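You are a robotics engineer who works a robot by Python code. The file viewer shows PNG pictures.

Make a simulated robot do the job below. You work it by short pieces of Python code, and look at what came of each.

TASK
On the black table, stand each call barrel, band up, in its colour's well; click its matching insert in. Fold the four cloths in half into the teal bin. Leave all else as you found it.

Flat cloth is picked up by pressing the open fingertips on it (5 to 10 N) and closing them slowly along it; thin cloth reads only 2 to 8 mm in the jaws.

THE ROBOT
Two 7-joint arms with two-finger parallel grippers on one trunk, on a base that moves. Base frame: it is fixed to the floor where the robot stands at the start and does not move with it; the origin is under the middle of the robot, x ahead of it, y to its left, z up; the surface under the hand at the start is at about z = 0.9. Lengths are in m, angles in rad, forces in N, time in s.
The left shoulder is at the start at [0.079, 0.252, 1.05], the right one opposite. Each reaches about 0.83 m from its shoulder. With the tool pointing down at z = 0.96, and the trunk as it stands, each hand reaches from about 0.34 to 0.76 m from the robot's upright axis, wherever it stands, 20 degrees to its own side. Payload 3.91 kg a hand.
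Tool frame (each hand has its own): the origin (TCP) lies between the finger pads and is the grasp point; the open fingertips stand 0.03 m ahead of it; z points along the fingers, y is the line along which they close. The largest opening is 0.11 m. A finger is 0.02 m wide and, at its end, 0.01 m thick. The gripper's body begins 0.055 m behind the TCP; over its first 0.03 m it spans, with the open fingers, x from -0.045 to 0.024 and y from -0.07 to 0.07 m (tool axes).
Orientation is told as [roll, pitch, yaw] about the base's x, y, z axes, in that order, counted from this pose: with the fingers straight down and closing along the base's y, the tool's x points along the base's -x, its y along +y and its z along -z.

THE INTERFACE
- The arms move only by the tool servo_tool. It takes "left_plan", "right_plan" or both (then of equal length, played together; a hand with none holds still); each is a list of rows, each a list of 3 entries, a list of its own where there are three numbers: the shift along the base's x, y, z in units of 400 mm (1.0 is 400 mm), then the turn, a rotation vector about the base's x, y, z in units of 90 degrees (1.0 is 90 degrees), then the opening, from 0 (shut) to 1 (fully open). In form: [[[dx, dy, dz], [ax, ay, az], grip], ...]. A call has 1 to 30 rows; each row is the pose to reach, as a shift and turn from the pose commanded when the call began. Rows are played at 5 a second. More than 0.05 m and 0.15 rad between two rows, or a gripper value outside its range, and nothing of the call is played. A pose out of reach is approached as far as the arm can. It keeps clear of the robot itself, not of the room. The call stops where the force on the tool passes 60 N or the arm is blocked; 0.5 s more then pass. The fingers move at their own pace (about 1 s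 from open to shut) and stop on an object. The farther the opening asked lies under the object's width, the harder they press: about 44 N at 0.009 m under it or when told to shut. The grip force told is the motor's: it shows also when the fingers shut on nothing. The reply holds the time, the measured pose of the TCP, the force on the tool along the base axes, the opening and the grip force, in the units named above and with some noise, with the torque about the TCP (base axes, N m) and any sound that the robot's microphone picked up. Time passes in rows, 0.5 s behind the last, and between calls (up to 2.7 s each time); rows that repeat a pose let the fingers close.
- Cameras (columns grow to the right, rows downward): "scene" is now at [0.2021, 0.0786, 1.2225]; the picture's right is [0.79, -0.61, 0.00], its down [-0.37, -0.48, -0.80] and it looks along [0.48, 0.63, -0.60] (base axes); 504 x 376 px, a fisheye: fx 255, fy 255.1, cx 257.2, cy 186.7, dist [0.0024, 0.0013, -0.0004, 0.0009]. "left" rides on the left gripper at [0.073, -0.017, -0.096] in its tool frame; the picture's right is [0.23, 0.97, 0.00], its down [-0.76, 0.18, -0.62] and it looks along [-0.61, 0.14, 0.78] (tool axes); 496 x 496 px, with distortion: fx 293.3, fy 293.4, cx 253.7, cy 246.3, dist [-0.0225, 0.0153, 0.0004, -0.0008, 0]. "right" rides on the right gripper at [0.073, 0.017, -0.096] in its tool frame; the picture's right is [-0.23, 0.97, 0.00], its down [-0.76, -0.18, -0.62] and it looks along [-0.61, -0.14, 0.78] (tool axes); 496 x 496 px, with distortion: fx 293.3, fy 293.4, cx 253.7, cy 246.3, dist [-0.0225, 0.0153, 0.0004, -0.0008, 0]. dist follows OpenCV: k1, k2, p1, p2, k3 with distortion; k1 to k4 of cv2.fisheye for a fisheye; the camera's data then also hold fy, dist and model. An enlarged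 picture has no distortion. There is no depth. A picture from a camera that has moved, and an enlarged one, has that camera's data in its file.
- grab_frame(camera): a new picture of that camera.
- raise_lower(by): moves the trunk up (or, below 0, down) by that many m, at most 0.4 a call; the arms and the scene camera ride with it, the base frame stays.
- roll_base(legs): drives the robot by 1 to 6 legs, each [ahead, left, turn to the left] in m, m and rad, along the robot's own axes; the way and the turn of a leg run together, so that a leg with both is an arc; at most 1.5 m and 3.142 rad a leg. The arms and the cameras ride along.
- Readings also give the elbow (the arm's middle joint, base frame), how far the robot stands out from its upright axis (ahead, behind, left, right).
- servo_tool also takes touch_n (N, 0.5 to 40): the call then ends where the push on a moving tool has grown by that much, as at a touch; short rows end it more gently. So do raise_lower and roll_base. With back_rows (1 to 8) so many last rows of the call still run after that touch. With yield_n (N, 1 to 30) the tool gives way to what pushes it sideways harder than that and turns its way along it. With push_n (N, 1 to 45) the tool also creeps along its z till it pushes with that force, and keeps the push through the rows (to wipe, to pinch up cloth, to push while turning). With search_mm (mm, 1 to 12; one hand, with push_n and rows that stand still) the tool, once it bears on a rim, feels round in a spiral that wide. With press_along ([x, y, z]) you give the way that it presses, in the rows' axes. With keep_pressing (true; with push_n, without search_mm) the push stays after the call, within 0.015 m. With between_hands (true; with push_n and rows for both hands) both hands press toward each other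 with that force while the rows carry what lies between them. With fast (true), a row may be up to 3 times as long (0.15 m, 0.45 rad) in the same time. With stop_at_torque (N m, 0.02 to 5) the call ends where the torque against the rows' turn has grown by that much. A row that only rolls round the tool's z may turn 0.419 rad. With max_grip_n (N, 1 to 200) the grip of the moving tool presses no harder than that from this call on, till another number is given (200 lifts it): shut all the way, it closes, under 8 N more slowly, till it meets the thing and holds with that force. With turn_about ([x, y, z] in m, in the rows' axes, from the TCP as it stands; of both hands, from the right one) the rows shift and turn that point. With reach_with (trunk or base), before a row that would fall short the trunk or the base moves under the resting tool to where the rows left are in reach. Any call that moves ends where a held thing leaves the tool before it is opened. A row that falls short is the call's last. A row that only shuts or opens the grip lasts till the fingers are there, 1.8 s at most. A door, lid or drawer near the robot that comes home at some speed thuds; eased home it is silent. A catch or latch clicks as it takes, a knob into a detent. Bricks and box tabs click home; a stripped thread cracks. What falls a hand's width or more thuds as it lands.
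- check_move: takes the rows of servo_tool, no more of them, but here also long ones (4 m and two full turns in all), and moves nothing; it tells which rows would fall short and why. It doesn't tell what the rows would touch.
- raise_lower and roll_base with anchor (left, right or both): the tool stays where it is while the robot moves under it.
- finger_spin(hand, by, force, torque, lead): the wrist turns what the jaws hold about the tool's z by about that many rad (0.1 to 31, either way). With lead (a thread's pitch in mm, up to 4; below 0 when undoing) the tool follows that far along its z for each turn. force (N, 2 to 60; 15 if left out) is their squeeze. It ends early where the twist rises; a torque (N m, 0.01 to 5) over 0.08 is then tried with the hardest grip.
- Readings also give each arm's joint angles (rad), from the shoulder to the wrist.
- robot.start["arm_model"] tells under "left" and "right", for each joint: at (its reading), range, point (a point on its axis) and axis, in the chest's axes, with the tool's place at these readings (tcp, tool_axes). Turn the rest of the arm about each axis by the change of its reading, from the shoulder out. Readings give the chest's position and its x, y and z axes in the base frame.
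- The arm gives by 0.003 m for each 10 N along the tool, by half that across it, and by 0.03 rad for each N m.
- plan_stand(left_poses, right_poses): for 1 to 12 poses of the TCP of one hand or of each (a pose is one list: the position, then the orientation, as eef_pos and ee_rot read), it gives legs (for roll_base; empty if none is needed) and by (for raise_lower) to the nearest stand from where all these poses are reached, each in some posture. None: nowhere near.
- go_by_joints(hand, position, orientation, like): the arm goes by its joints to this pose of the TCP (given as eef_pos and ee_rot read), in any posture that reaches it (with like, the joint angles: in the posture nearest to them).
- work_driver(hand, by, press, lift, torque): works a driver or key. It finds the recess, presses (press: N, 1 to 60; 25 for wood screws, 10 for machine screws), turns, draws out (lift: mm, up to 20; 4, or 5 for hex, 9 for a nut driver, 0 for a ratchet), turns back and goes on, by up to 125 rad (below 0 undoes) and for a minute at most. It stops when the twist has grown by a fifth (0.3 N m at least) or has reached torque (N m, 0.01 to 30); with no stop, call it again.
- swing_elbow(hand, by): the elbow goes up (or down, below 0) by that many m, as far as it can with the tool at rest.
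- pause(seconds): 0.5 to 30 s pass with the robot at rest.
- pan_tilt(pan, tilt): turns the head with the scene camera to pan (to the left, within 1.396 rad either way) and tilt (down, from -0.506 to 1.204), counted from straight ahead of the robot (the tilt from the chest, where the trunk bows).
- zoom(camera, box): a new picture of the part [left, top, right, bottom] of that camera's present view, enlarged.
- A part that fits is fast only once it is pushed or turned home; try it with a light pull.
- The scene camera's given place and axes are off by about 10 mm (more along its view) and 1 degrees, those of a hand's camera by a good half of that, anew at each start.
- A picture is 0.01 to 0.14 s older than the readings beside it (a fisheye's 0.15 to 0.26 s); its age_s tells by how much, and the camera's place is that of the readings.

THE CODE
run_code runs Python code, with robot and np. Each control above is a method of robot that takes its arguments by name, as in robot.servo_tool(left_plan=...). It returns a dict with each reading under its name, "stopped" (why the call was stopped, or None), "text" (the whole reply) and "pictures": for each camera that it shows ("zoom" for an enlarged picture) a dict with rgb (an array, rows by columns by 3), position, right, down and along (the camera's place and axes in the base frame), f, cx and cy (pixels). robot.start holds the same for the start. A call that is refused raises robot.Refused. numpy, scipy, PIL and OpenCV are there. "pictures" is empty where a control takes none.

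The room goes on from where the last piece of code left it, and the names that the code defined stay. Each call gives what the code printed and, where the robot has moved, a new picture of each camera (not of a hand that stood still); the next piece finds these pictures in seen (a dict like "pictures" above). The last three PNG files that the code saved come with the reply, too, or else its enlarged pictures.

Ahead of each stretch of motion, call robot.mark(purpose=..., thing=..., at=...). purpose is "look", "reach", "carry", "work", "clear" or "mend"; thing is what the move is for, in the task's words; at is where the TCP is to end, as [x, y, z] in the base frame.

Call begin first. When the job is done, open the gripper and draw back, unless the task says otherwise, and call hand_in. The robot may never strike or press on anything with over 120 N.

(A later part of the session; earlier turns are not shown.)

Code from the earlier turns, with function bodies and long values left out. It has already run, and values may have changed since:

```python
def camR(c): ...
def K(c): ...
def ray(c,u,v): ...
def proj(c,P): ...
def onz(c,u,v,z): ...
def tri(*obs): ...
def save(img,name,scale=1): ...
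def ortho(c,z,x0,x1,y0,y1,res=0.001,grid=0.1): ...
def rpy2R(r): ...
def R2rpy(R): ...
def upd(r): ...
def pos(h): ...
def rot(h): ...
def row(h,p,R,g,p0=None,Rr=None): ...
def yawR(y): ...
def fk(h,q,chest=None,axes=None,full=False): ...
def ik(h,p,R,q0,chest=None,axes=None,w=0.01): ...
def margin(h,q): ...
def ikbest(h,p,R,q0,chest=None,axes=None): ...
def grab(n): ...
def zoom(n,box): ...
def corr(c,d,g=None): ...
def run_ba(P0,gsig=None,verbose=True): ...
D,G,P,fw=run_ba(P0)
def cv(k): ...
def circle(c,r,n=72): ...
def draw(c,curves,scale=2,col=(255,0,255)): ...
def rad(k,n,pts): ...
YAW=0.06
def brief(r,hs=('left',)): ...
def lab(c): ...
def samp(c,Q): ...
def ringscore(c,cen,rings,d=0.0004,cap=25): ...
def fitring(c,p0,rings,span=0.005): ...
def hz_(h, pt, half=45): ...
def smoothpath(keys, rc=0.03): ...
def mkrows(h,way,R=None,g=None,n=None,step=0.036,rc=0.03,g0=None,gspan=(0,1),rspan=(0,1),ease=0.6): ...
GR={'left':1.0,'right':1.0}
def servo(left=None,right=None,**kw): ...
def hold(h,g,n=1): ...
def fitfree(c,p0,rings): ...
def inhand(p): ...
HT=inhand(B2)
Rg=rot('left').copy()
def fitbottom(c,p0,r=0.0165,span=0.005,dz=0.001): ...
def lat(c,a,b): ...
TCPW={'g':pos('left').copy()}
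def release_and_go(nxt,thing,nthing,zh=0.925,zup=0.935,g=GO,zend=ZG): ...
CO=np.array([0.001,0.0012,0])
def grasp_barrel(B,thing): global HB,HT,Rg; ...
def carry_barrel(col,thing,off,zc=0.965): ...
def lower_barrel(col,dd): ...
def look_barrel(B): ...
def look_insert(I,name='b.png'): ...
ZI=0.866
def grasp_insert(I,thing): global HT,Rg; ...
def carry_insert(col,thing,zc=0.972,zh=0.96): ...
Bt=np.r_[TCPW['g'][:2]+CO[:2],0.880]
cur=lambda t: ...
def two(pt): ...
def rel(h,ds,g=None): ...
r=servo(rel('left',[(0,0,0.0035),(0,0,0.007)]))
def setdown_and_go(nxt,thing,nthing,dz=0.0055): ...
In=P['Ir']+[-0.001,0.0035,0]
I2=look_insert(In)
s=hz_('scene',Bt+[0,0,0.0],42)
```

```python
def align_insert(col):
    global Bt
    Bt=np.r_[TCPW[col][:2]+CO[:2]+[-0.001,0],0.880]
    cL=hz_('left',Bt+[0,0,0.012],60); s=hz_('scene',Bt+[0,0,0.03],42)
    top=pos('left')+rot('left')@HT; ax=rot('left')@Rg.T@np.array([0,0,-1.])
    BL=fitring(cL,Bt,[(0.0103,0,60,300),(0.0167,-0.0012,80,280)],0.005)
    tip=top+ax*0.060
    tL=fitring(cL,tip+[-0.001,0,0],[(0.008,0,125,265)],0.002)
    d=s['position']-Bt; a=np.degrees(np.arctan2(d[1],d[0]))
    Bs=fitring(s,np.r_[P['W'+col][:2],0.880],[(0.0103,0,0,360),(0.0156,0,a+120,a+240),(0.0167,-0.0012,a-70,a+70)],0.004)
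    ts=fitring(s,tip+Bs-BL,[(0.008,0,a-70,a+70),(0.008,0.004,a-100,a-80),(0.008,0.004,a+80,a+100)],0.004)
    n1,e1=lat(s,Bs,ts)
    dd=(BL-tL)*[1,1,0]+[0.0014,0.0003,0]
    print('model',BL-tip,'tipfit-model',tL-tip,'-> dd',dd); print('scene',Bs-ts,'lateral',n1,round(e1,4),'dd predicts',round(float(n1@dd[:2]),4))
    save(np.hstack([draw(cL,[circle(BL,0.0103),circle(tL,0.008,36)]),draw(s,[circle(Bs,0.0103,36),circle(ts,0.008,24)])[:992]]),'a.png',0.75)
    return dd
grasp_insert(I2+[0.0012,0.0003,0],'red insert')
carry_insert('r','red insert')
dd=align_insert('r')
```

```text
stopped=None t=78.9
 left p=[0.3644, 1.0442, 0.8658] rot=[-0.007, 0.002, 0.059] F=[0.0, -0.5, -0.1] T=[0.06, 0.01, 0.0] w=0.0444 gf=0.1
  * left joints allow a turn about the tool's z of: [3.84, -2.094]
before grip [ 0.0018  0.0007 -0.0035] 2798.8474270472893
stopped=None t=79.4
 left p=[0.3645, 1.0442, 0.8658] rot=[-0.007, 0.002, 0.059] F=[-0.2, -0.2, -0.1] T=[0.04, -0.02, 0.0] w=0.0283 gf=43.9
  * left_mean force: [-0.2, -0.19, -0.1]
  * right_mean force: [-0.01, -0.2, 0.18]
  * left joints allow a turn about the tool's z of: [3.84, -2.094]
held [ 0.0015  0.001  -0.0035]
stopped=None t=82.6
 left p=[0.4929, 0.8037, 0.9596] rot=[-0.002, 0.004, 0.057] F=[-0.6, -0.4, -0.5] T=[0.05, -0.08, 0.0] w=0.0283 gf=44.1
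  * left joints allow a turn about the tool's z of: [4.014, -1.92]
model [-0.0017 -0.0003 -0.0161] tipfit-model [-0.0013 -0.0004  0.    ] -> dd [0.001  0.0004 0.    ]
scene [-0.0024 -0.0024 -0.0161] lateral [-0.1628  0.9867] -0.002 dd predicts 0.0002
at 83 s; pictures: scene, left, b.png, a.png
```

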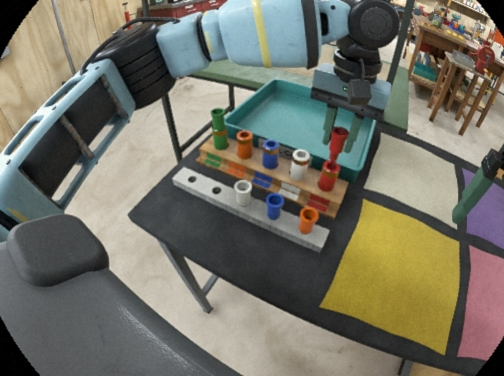

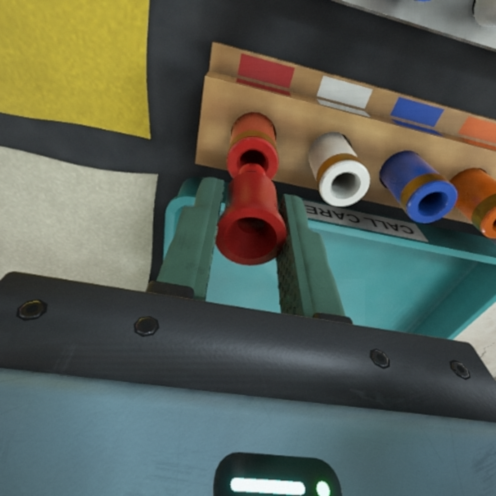

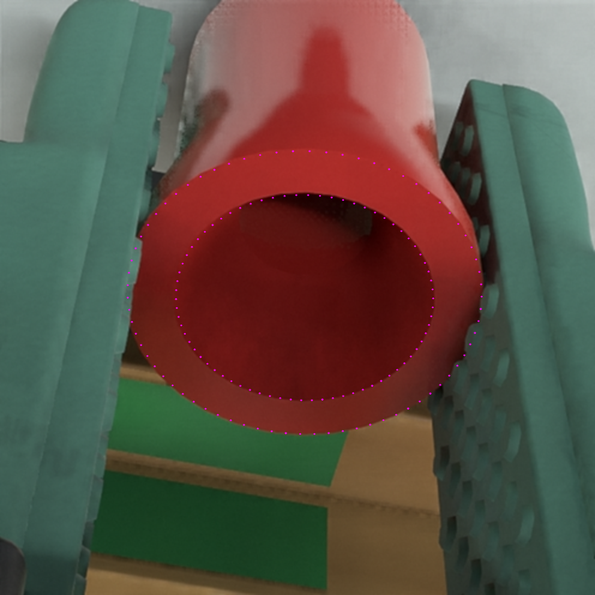

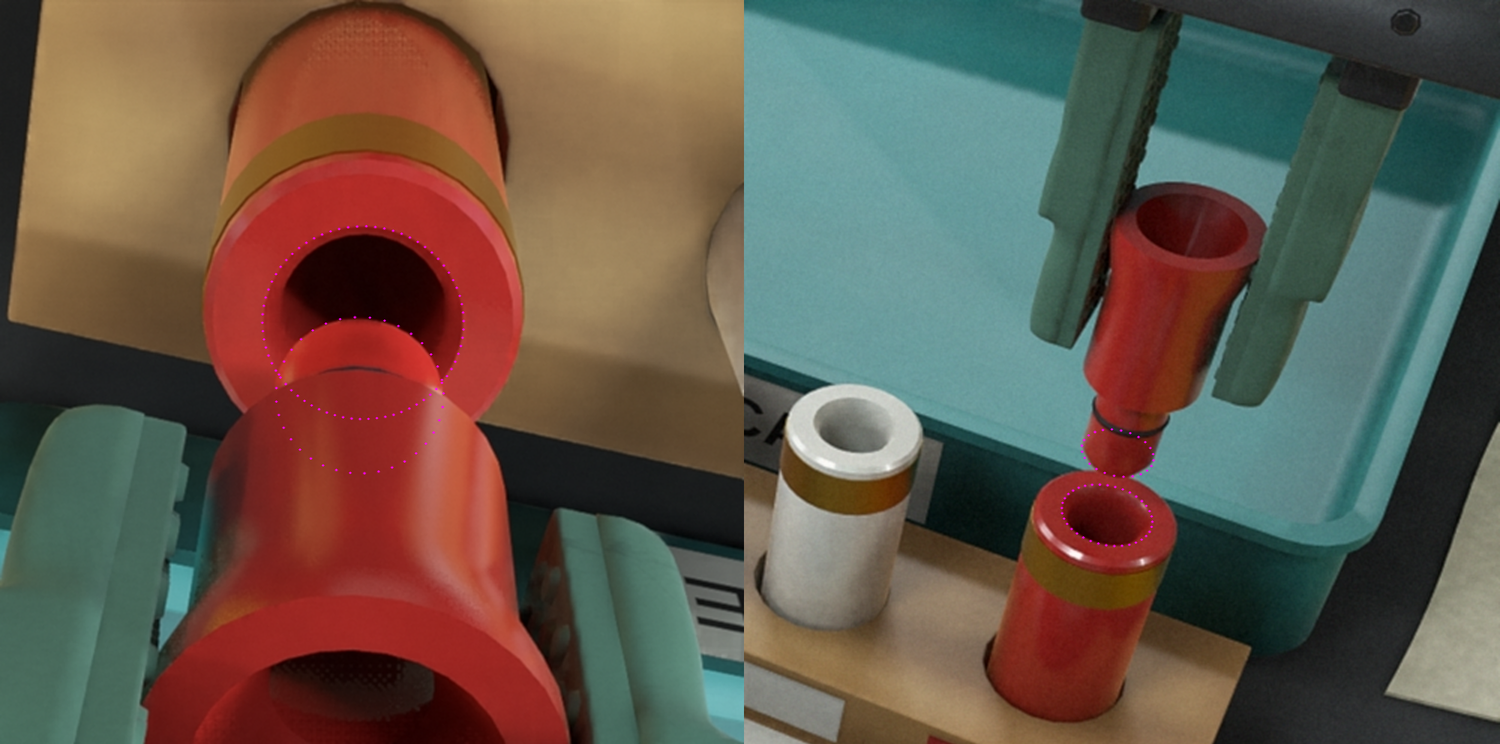

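```python
def seat_insert(thing,dd):
    p=pos('left'); q=p+dd
    robot.mark(purpose='work',thing=thing,at=[float(q[0]),float(q[1]),0.922])
    rows=[row('left',[q[0],q[1],z],Rg,GR['left']) for z in np.arange(p[2]-0.004,0.9185,-0.004)]
    r=servo(rows,touch_n=5); brief(r)
    if pos('left')[2]>0.927:
        two(Bt+[0,0,0.01]); raise RuntimeError('stopped high')
    r=servo(hold('left',GR['left'],5),push_n=25); brief(r)
    c1=hz_('left',pos('left')-[0,0,0.035],60); s1=hz_('scene',Bt,42)
    F=r['left_force'][2]; heard=r.get('heard')
    if not heard:
        two(Bt+[0,0,0.01]); raise RuntimeError('no click')
    up=F*0.00053+0.006
    r=servo(rel('left',[(0,0,up*0.4),(0,0,up*0.75),(0,0,up)])); brief(r)
    c2=hz_('left',pos('left')-[0,0,0.035],60); s2=hz_('scene',Bt,42)
    save(np.vstack([np.hstack([c1['rgb'],c2['rgb']]),np.hstack([s1['rgb'][:496,:496],s2['rgb'][:496,:496]])]),'a.png',1.2)
seat_insert('red insert',np.array([0.0006,0.0,0]))
```

```text
stopped=stopped in row 10 (left hand): the force on the tool changed by as much as was asked; the commanded pose now lies on the row's line, as far along as the tool got t=85.5
 left p=[0.4929, 0.8043, 0.9231] rot=[-0.009, -0.002, 0.068] F=[-0.3, 0.0, 0.6] T=[0.04, -0.03, 0.0] w=0.0283 gf=43.9
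  * left joints allow a turn about the tool's z of: [4.014, -1.92]
  * stopped in row 10 (left hand): the force on the tool changed by as much as was asked; the commanded pose now lies on the row's line, as far along as the tool got
stopped=None t=86.8
 left p=[0.4929, 0.8043, 0.922] rot=[-0.01, -0.009, 0.068] F=[-0.3, 2.1, 25.2] T=[0.2, 0.1, -0.01] w=0.0283 gf=44.1
  * left_mean force: [-0.17, 1.51, 17.58]
  * right_mean force: [-0.18, -0.11, 0.21]
  * left joints allow a turn about the tool's z of: [4.014, -1.92]
  * heard: snap
stopped=None t=87.9
 left p=[0.4934, 0.8046, 0.9272] rot=[-0.011, -0.002, 0.068] F=[-0.1, 0.1, -1.5] T=[-0.01, -0.02, 0.0] w=0.0283 gf=44.7
  * left joints allow a turn about the tool's z of: [4.014, -1.92]
at 88 s; pictures: scene, left, a.png
```

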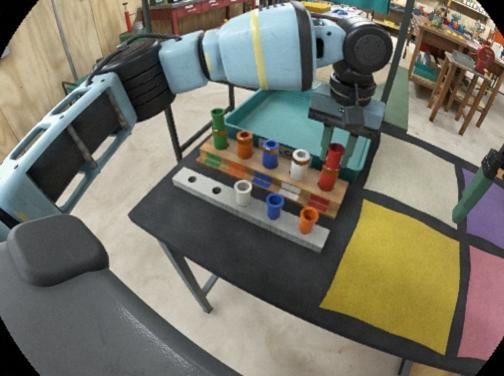

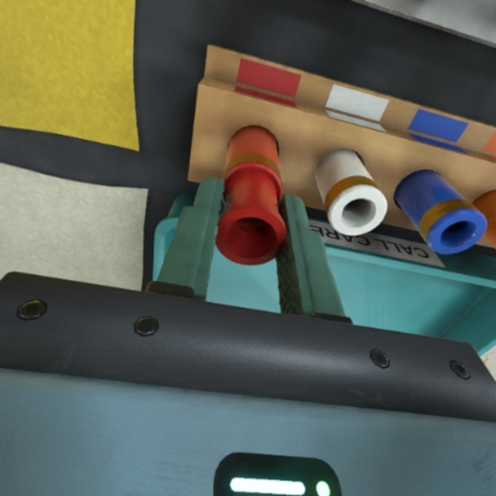

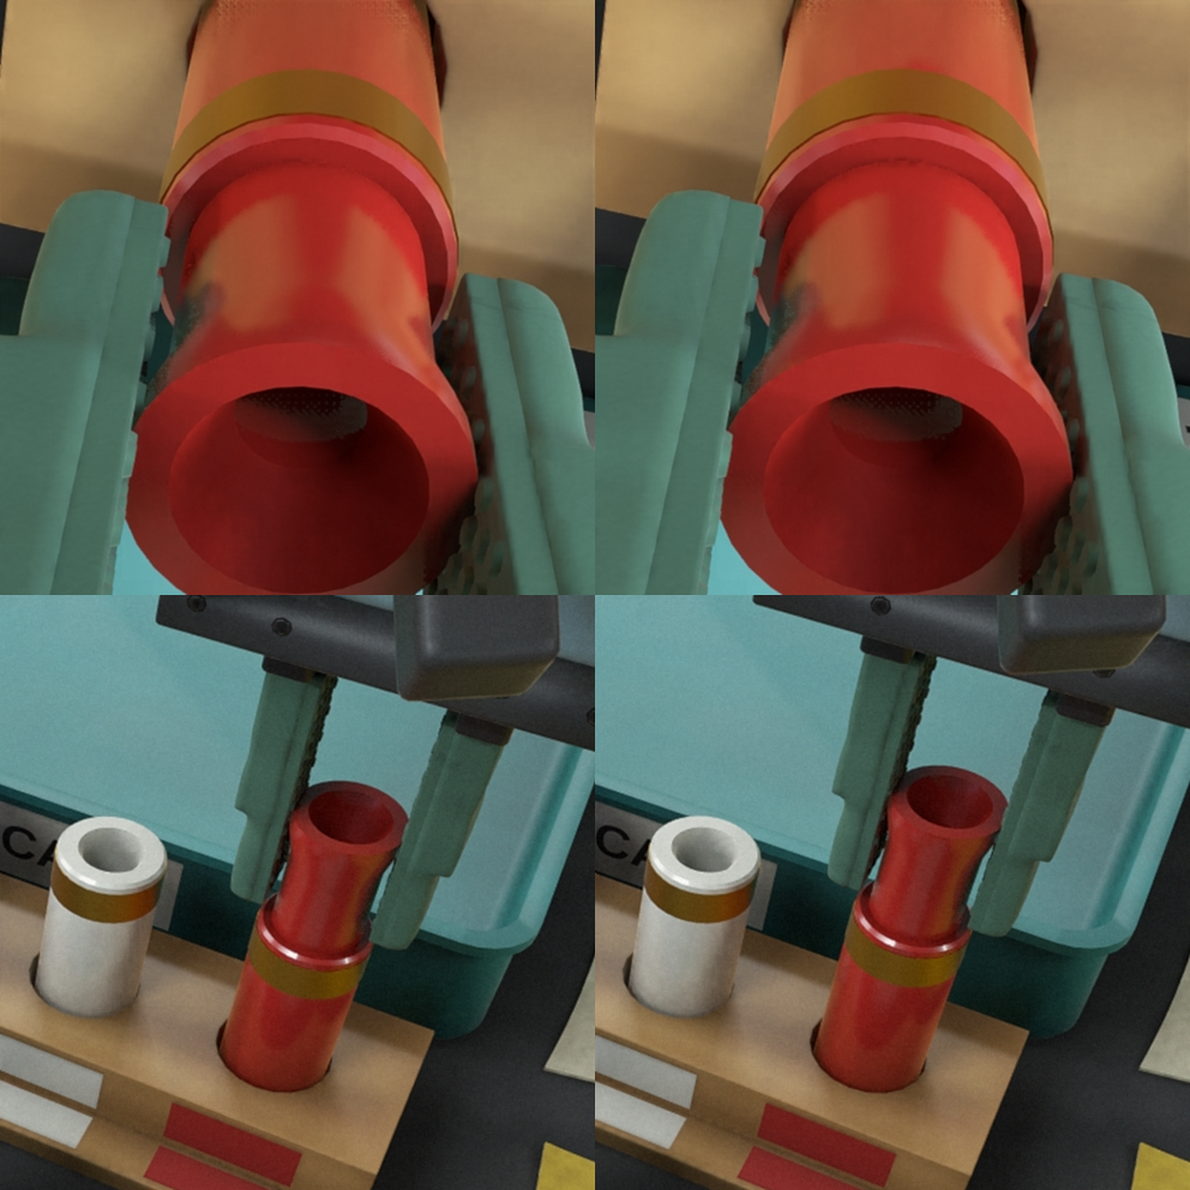

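```python
In=P['Io']+[0.003,0.0075,0]
setdown_and_go(In-CO,'red insert','orange insert',dz=0.0062)
I2=look_insert(In)
```

```text
stopped=None t=88.5
 left p=[0.4934, 0.8042, 0.9218] rot=[-0.011, -0.002, 0.068] F=[-0.4, 0.0, 0.0] T=[0.02, -0.03, 0.0] w=0.0283 gf=44.0
  * left joints allow a turn about the tool's z of: [4.014, -1.92]
stopped=None t=89.1
 left p=[0.4936, 0.8041, 0.9209] rot=[-0.009, -0.002, 0.068] F=[-0.1, -0.2, -0.3] T=[0.03, -0.01, 0.0] w=0.0444 gf=0.0
  * left_mean force: [-0.25, -0.21, -0.07]
  * right_mean force: [0.0, -0.14, 0.15]
  * left joints allow a turn about the tool's z of: [4.014, -1.92]
stopped=None t=91.0
 left p=[0.3825, 0.7959, 0.915] rot=[0.0, 0.0, 0.059] F=[-0.3, -0.1, -0.3] T=[0.0, -0.04, 0.0] w=0.0444 gf=0.1
  * left joints allow a turn about the tool's z of: [4.363, -1.571]
[0.384  0.7972 0.8623] [ 0.0015  0.0013 -0.0527] 3066.544602135331 (array([0.384 , 0.7971, 0.8623]), [np.float64(0.01542), np.float64(0.01121)])
at 91 s; pictures: scene, left, b.png
```

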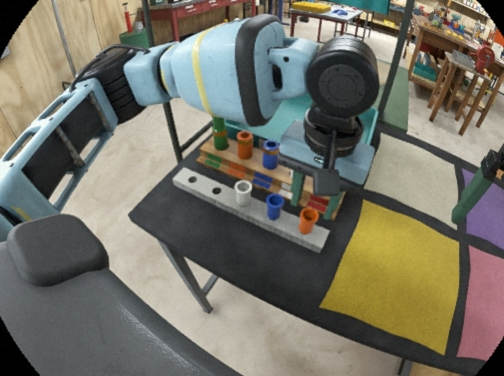

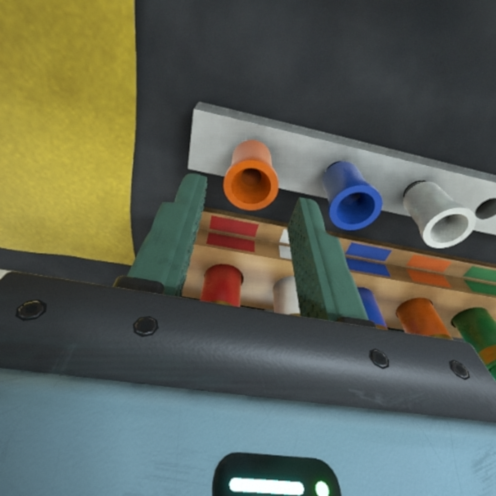

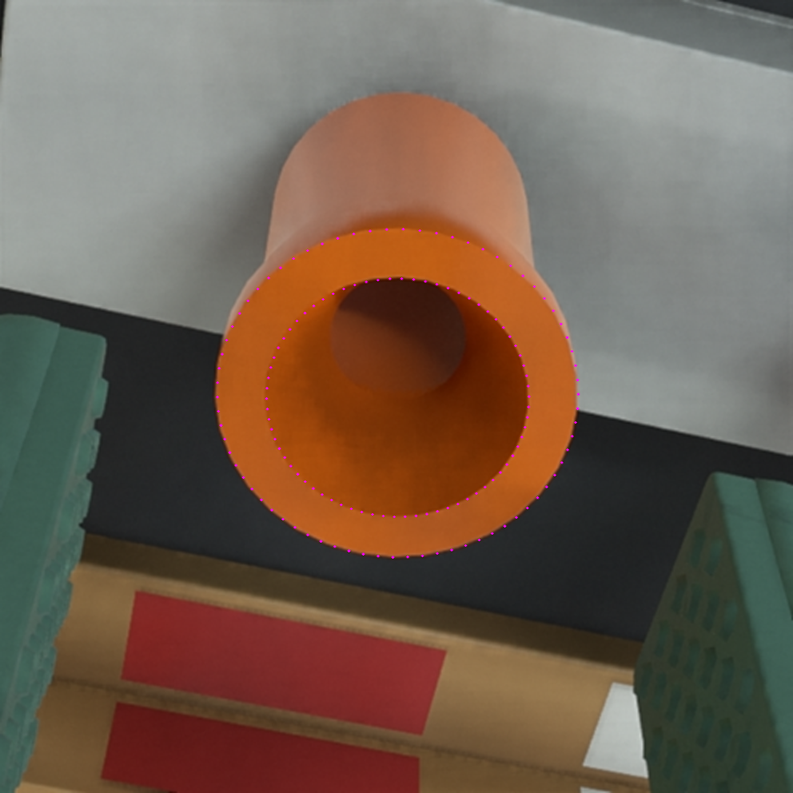

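```python
grasp_insert(I2+[0.0012,0.0003,0],'orange insert')
carry_insert('o','orange insert')
dd=align_insert('o')
```

```text
stopped=None t=92.2
 left p=[0.3839, 0.7966, 0.8659] rot=[0.002, 0.0, 0.059] F=[-0.4, -0.2, -0.4] T=[0.03, -0.05, 0.0] w=0.0444 gf=0.1
  * left joints allow a turn about the tool's z of: [4.363, -1.571]
before grip [ 0.0013  0.001  -0.0036] 2955.6174766737186
stopped=None t=93.0
 left p=[0.3839, 0.7966, 0.8659] rot=[0.002, 0.0, 0.059] F=[-0.3, -0.3, -0.3] T=[0.03, -0.05, 0.01] w=0.0283 gf=43.6
  * left_mean force: [-0.42, -0.22, -0.34]
  * right_mean force: [0.05, -0.09, 0.11]
  * left joints allow a turn about the tool's z of: [4.363, -1.571]
held [ 0.0013  0.001  -0.0036]
stopped=None t=96.1
 left p=[0.4789, 0.9903, 0.96] rot=[-0.003, 0.0, 0.056] F=[-0.7, -0.3, -0.6] T=[0.03, -0.1, 0.0] w=0.0283 gf=43.7
  * left joints allow a turn about the tool's z of: [3.665, -2.094]
model [-0.0025 -0.0012 -0.0164] tipfit-model [-0.0009  0.0001  0.    ] -> dd [-0.0002 -0.0009  0.    ]
scene [-0.0009 -0.0012 -0.0164] lateral [-0.577   0.8167] -0.0005 dd predicts -0.0007
at 96 s; pictures: scene, left, b.png, a.png
```

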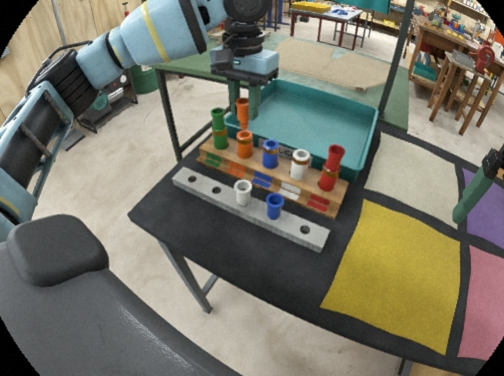

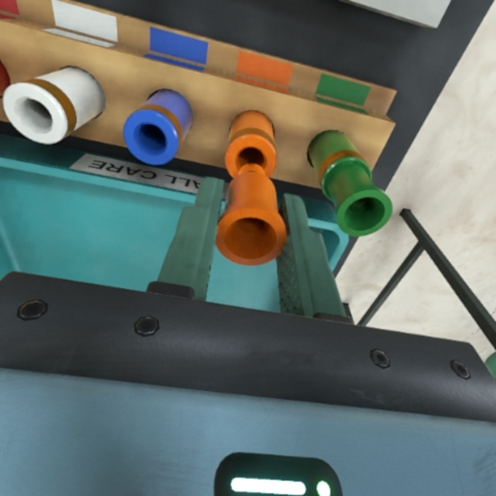

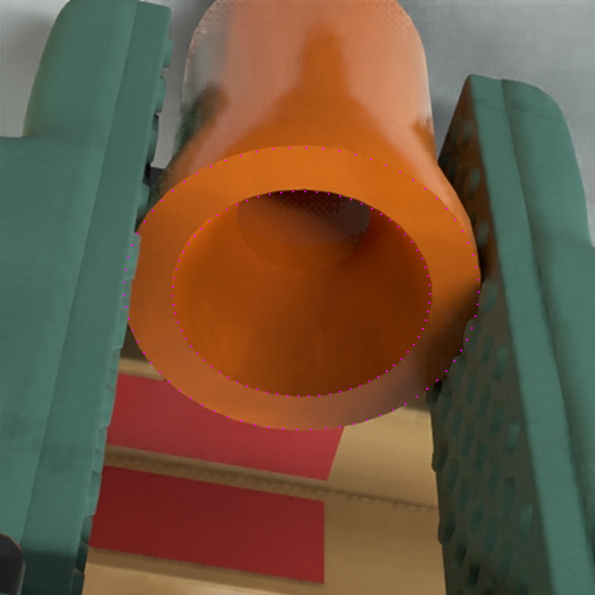

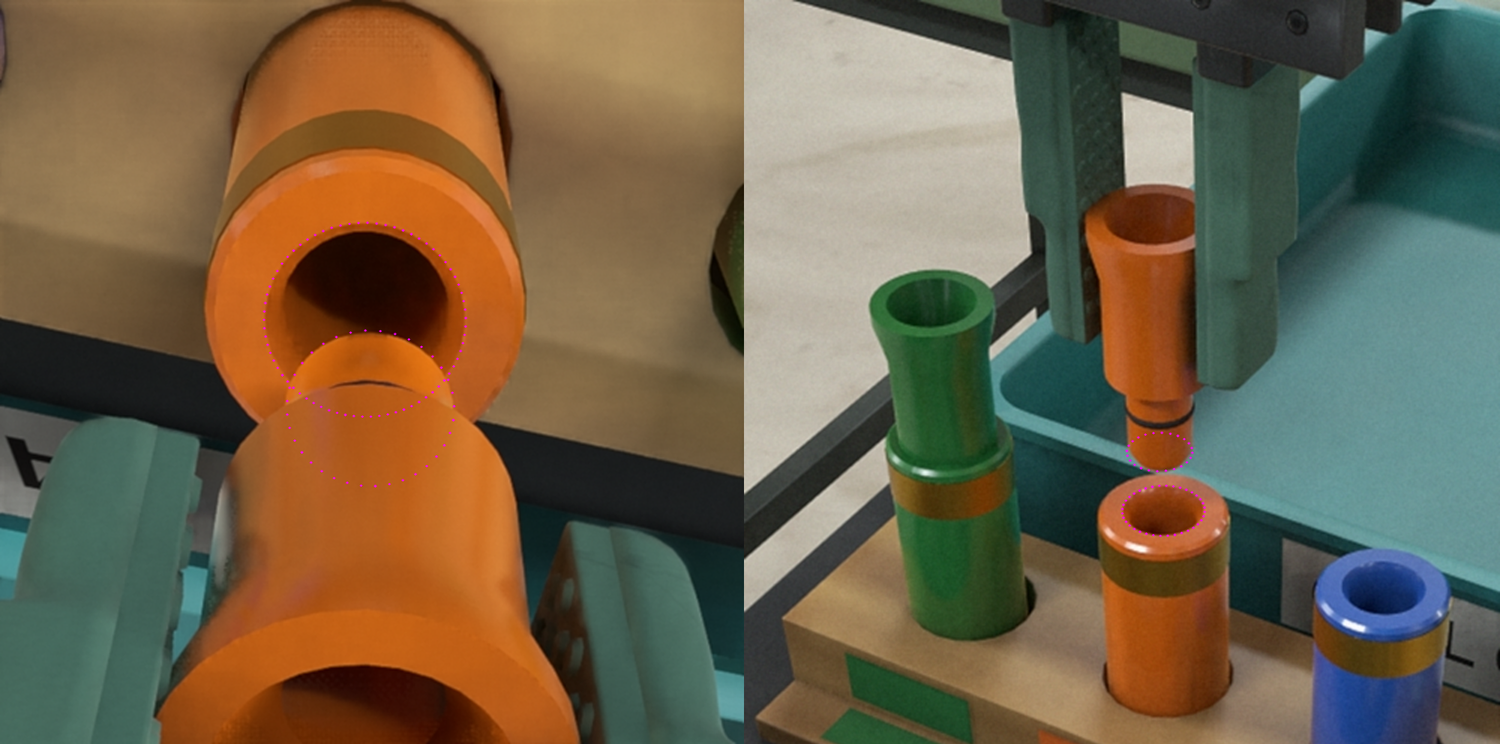

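```python
seat_insert('orange insert',np.array([-0.0003,-0.0008,0]))
```

```text
stopped=stopped in row 10 (left hand): the force on the tool changed by as much as was asked; the commanded pose now lies on the row's line, as far along as the tool got t=98.8
 left p=[0.4787, 0.9894, 0.923] rot=[-0.002, 0.0, 0.057] F=[-0.4, 0.0, 0.2] T=[0.01, -0.02, 0.0] w=0.0283 gf=43.6
  * left joints allow a turn about the tool's z of: [3.665, -2.094]
  * stopped in row 10 (left hand): the force on the tool changed by as much as was asked; the commanded pose now lies on the row's line, as far along as the tool got
stopped=None t=100.2
 left p=[0.478, 0.9892, 0.9218] rot=[-0.001, -0.009, 0.058] F=[-0.8, 2.9, 25.0] T=[0.16, 0.1, -0.01] w=0.0283 gf=44.0
  * left_mean force: [-0.98, 2.04, 17.69]
  * right_mean force: [-0.03, -0.1, 0.1]
  * left joints allow a turn about the tool's z of: [3.665, -2.094]
  * heard: snap
stopped=None t=101.1
 left p=[0.4786, 0.9892, 0.9271] rot=[0.002, 0.003, 0.058] F=[-0.2, -0.2, -1.0] T=[0.02, -0.03, 0.0] w=0.0283 gf=44.1
  * left joints allow a turn about the tool's z of: [3.665, -2.094]
at 101 s; pictures: scene, left, a.png
```

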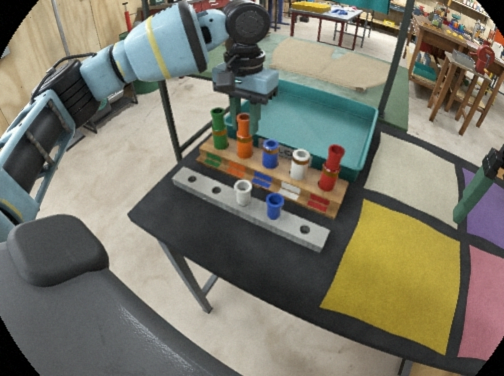

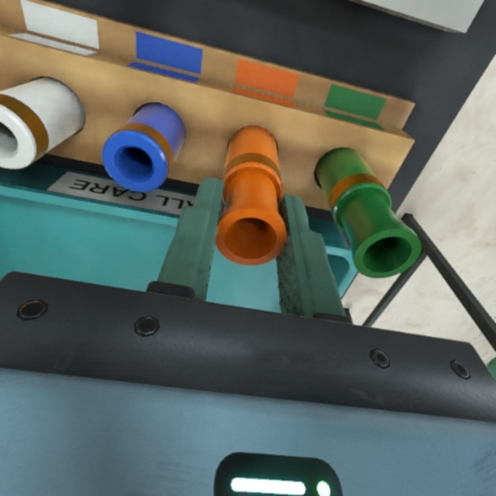

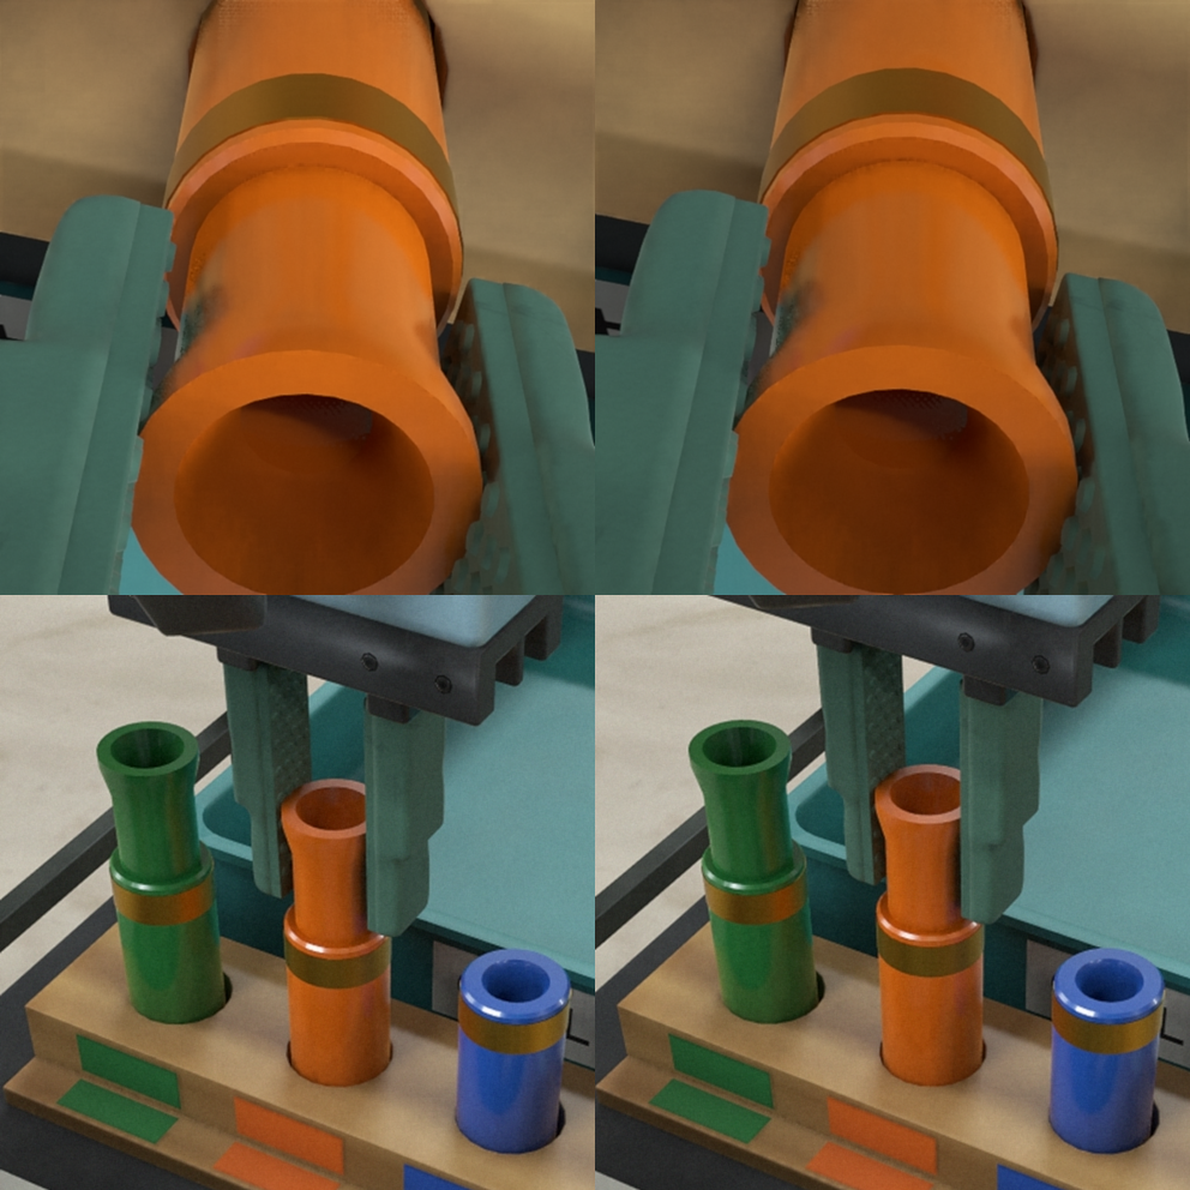

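```python
In=P['Iw']+[0.001,0.0055,0]
setdown_and_go(In-CO,'orange insert','white insert',dz=0.006)
I2=look_insert(In)
```

```text
stopped=None t=101.7
 left p=[0.4789, 0.989, 0.9217] rot=[0.002, 0.003, 0.058] F=[-0.2, 0.0, -0.9] T=[-0.01, -0.04, 0.0] w=0.0283 gf=44.0
  * left joints allow a turn about the tool's z of: [3.665, -2.094]
stopped=None t=102.2
 left p=[0.4787, 0.9892, 0.9209] rot=[0.002, 0.002, 0.058] F=[-0.1, -0.2, -0.4] T=[0.02, -0.02, 0.01] w=0.0444 gf=0.1
  * left_mean force: [-0.21, -0.1, -0.43]
  * right_mean force: [0.07, -0.01, 0.17]
  * left joints allow a turn about the tool's z of: [3.665, -2.094]
stopped=None t=104.1
 left p=[0.373, 0.9191, 0.9152] rot=[0.005, 0.002, 0.059] F=[0.0, -0.3, 0.0] T=[0.04, 0.0, 0.01] w=0.0444 gf=0.1
  * left joints allow a turn about the tool's z of: [4.189, -1.745]
[0.3743 0.9211 0.8623] [ 0.0013  0.002  -0.0529] 3026.222321539796 (array([0.3743, 0.9209, 0.8623]), [np.float64(0.01546), np.float64(0.01121)])
at 104 s; pictures: scene, left, b.png
```

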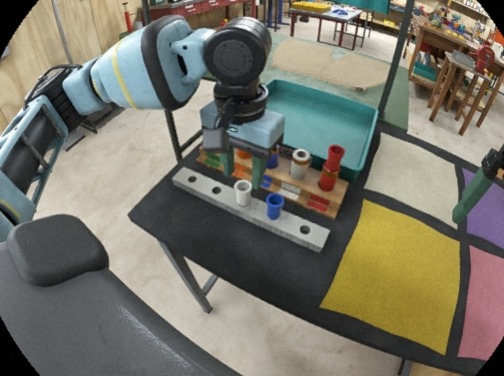

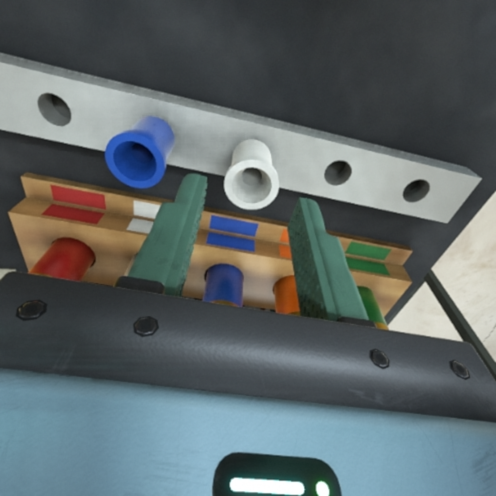

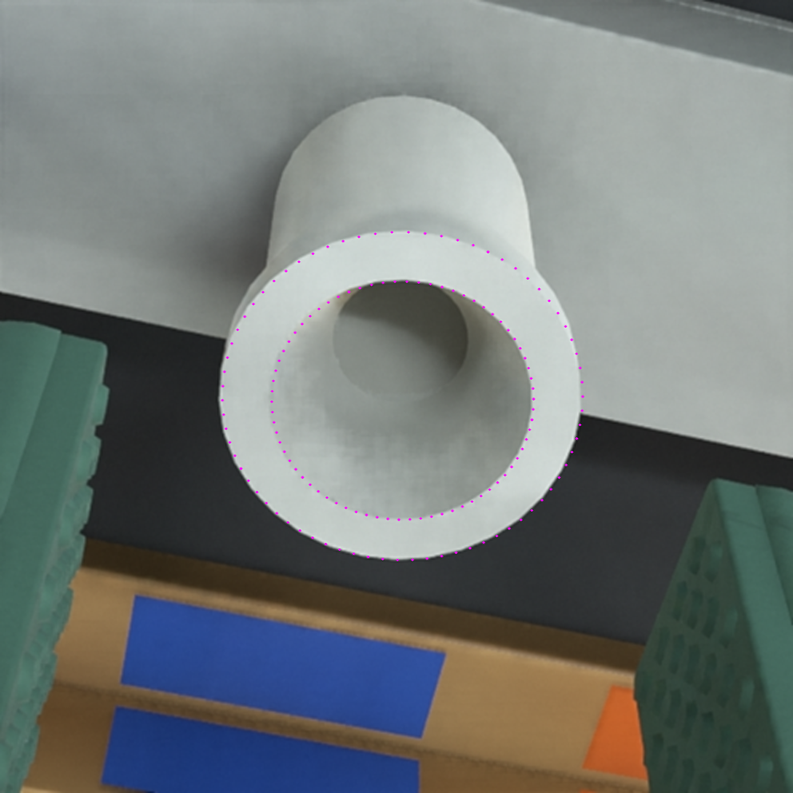

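```python
grasp_insert(I2+[0.0012,0.0002,0],'white insert')
carry_insert('w','white insert')
dd=align_insert('w')
```

```text
stopped=None t=105.3
 left p=[0.3745, 0.9205, 0.8657] rot=[-0.002, -0.002, 0.059] F=[-0.3, 0.2, -0.5] T=[-0.02, -0.04, 0.0] w=0.0444 gf=0.1
  * left joints allow a turn about the tool's z of: [4.189, -1.745]
before grip [ 0.001   0.001  -0.0034] 2977.114968454403
stopped=None t=106.1
 left p=[0.3745, 0.9205, 0.8658] rot=[-0.002, -0.003, 0.059] F=[-0.2, 0.0, -0.4] T=[-0.03, -0.04, 0.0] w=0.0283 gf=43.7
  * left_mean force: [-0.24, 0.08, -0.42]
  * right_mean force: [0.01, 0.11, 0.2]
  * left joints allow a turn about the tool's z of: [4.189, -1.745]
held [ 0.001   0.0014 -0.0035]
stopped=None t=108.6
 left p=[0.4886, 0.8661, 0.9603] rot=[-0.005, -0.001, 0.058] F=[-0.4, 0.2, -0.6] T=[-0.03, -0.05, 0.0] w=0.0283 gf=43.9
  * left joints allow a turn about the tool's z of: [3.84, -1.92]
model [-0.0011 -0.0013 -0.0168] tipfit-model [-0.0012 -0.0008  0.    ] -> dd [ 0.0015 -0.0002  0.    ]
scene [ 0.0004 -0.0004 -0.0168] lateral [-0.3197  0.9475] -0.0005 dd predicts -0.0007
at 109 s; pictures: scene, left, b.png, a.png
```

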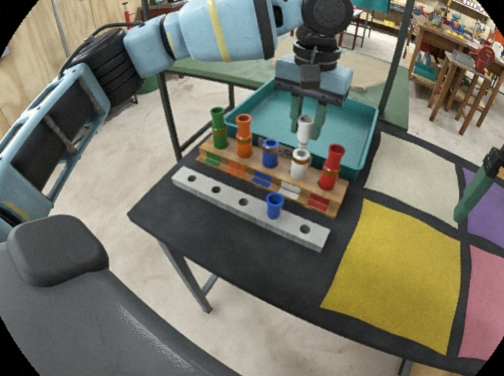

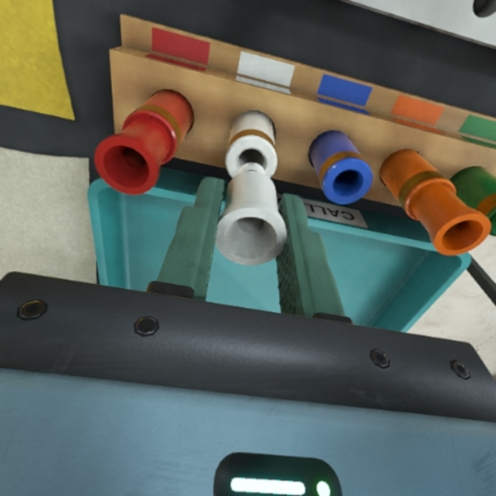

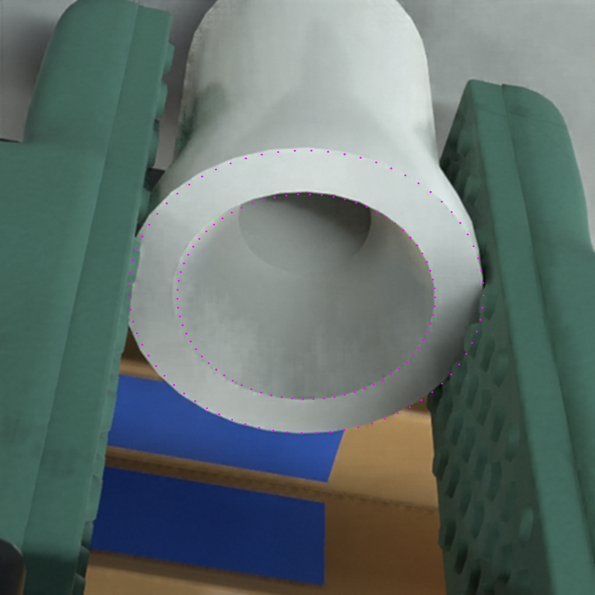

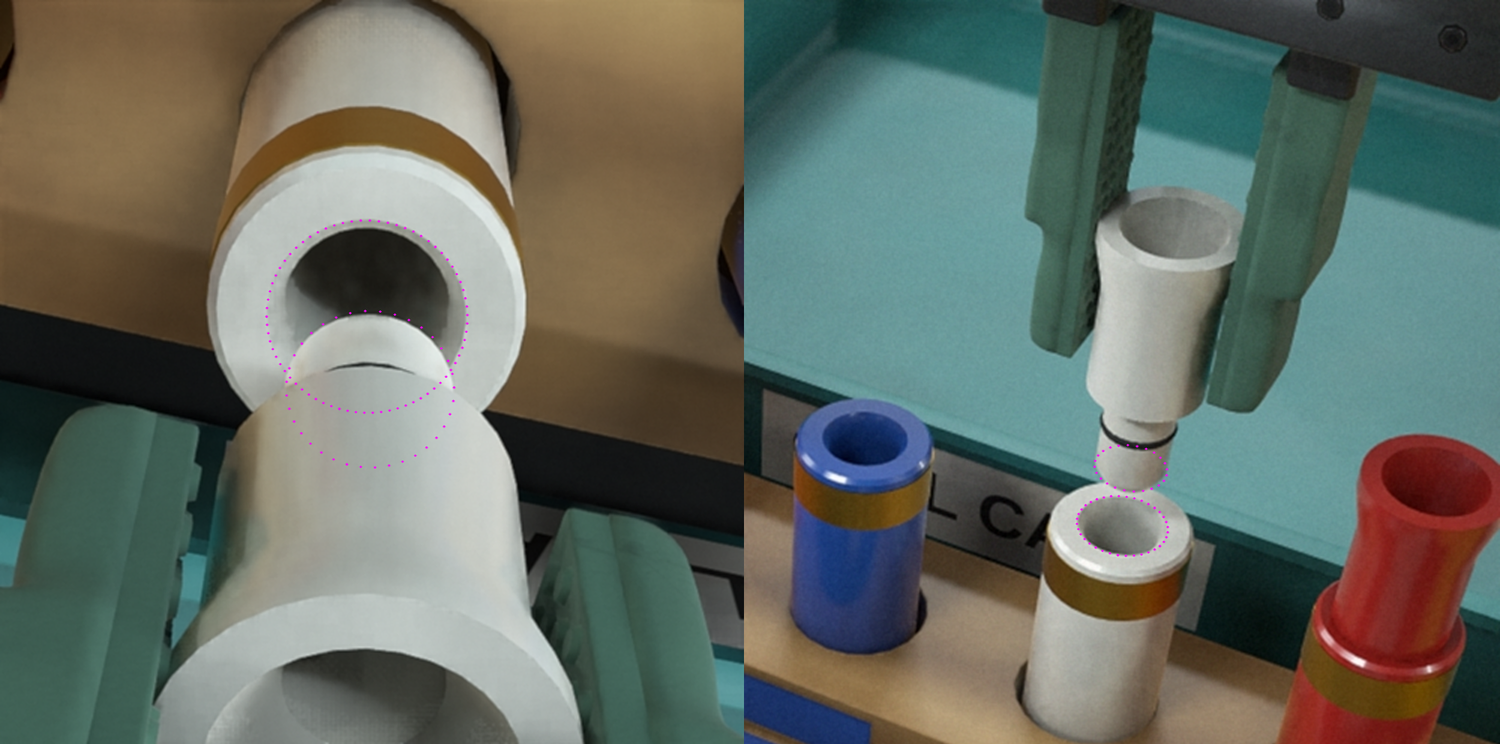

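```python
seat_insert('white insert',np.array([0.0011,-0.0002,0]))
```

```text
stopped=stopped in row 10 (left hand): the force on the tool changed by as much as was asked; the commanded pose now lies on the row's line, as far along as the tool got t=111.3
 left p=[0.4899, 0.8663, 0.9233] rot=[-0.002, -0.007, 0.064] F=[-0.5, -0.3, 0.6] T=[0.0, 0.01, 0.0] w=0.0283 gf=44.0
  * left joints allow a turn about the tool's z of: [4.014, -1.92]
  * stopped in row 10 (left hand): the force on the tool changed by as much as was asked; the commanded pose now lies on the row's line, as far along as the tool got
stopped=None t=112.5
 left p=[0.4892, 0.8656, 0.9218] rot=[-0.002, -0.012, 0.065] F=[-2.3, 1.3, 24.2] T=[0.15, 0.08, -0.01] w=0.0283 gf=44.0
  * left_mean force: [-1.99, 0.47, 16.95]
  * right_mean force: [-0.02, -0.09, 0.21]
  * left joints allow a turn about the tool's z of: [4.014, -1.92]
  * heard: snap
stopped=None t=113.5
 left p=[0.4897, 0.866, 0.927] rot=[-0.002, -0.007, 0.065] F=[-0.4, -0.1, -1.2] T=[0.01, -0.06, 0.0] w=0.0283 gf=43.7
  * left joints allow a turn about the tool's z of: [3.84, -1.92]
at 113 s; pictures: scene, left, a.png
```

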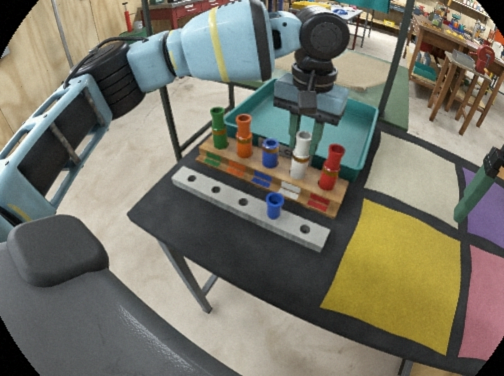

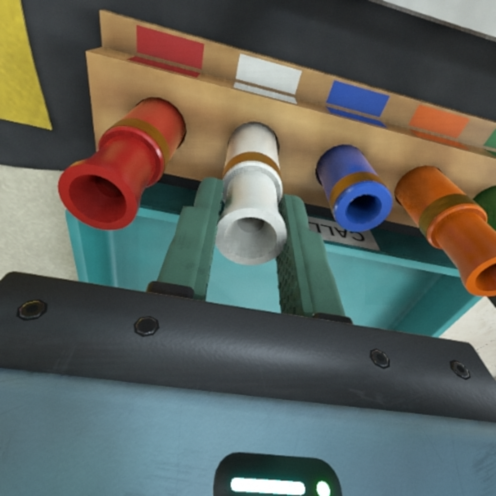

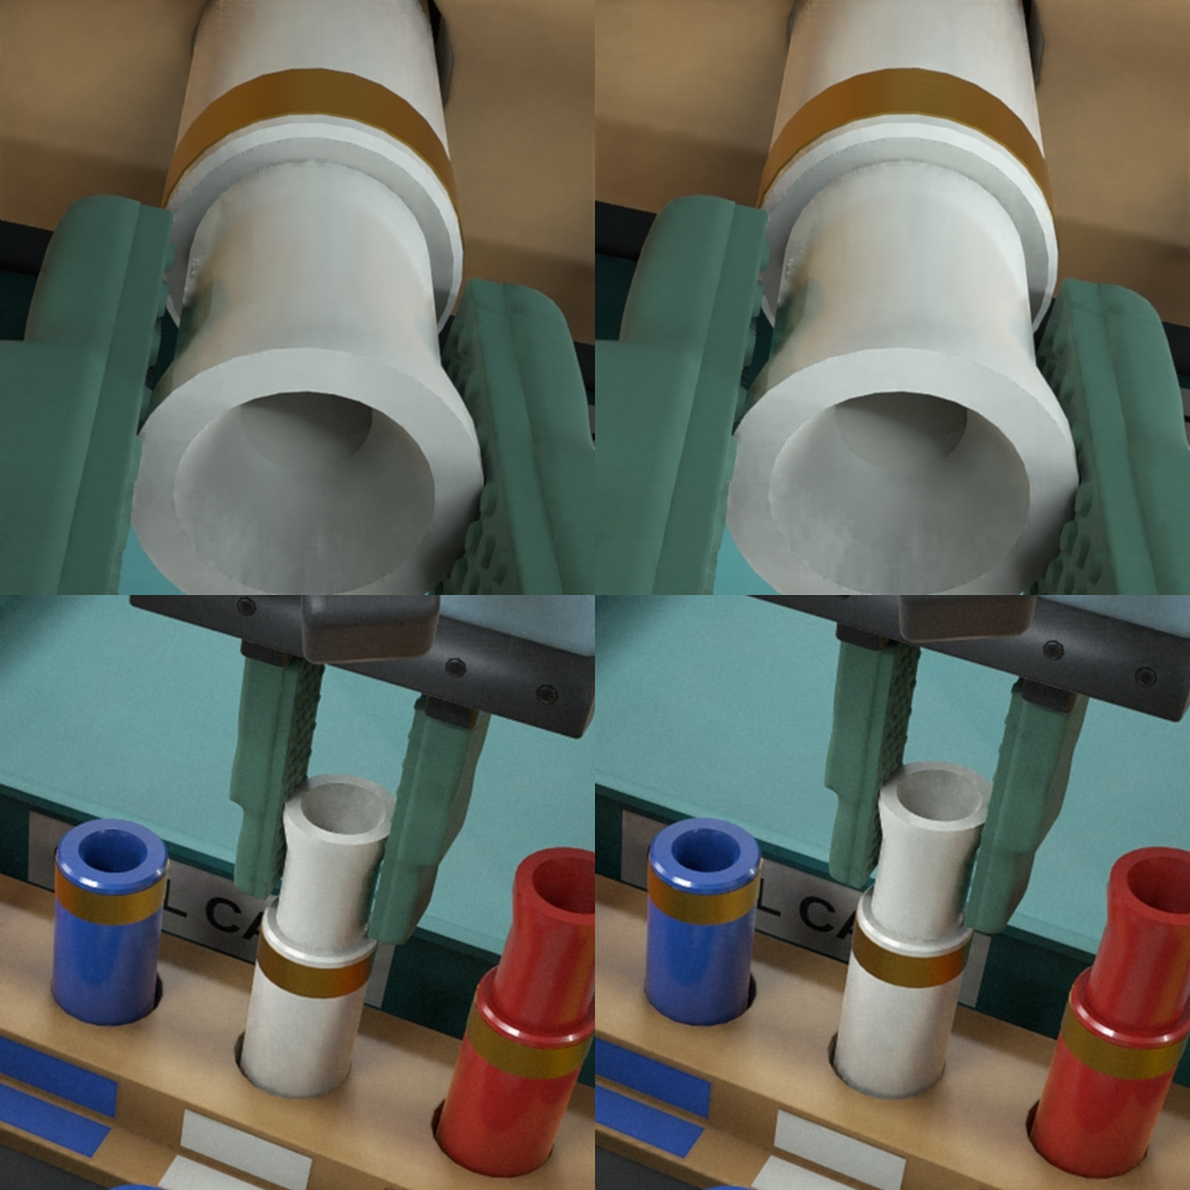

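```python
In=P['Ib']+[0.0022,0.0065,0]
setdown_and_go(In-CO,'white insert','blue insert',dz=0.006)
I2=look_insert(In)
```

```text
stopped=None t=114.0
 left p=[0.49, 0.8657, 0.922] rot=[-0.002, -0.007, 0.065] F=[-0.4, 0.1, 0.0] T=[0.01, -0.06, 0.0] w=0.0283 gf=44.3
  * left joints allow a turn about the tool's z of: [4.014, -1.92]
stopped=None t=114.6
 left p=[0.4898, 0.8659, 0.921] rot=[-0.002, -0.007, 0.065] F=[-0.1, 0.0, 0.0] T=[0.0, -0.01, 0.0] w=0.0444 gf=0.1
  * left_mean force: [-0.24, 0.1, 0.29]
  * right_mean force: [0.13, -0.23, 0.1]
  * left joints allow a turn about the tool's z of: [4.014, -1.92]
stopped=None t=116.4
 left p=[0.3781, 0.8572, 0.9154] rot=[0.003, 0.002, 0.064] F=[-0.3, -0.1, -0.3] T=[0.01, -0.04, -0.01] w=0.0444 gf=0.0
  * left joints allow a turn about the tool's z of: [4.189, -1.571]
[0.379  0.859  0.8623] [ 0.0009  0.0018 -0.0531] 3068.599215134544 (array([0.379 , 0.8589, 0.8623]), [np.float64(0.01543), np.float64(0.01122)])
at 116 s; pictures: scene, left, b.png
```

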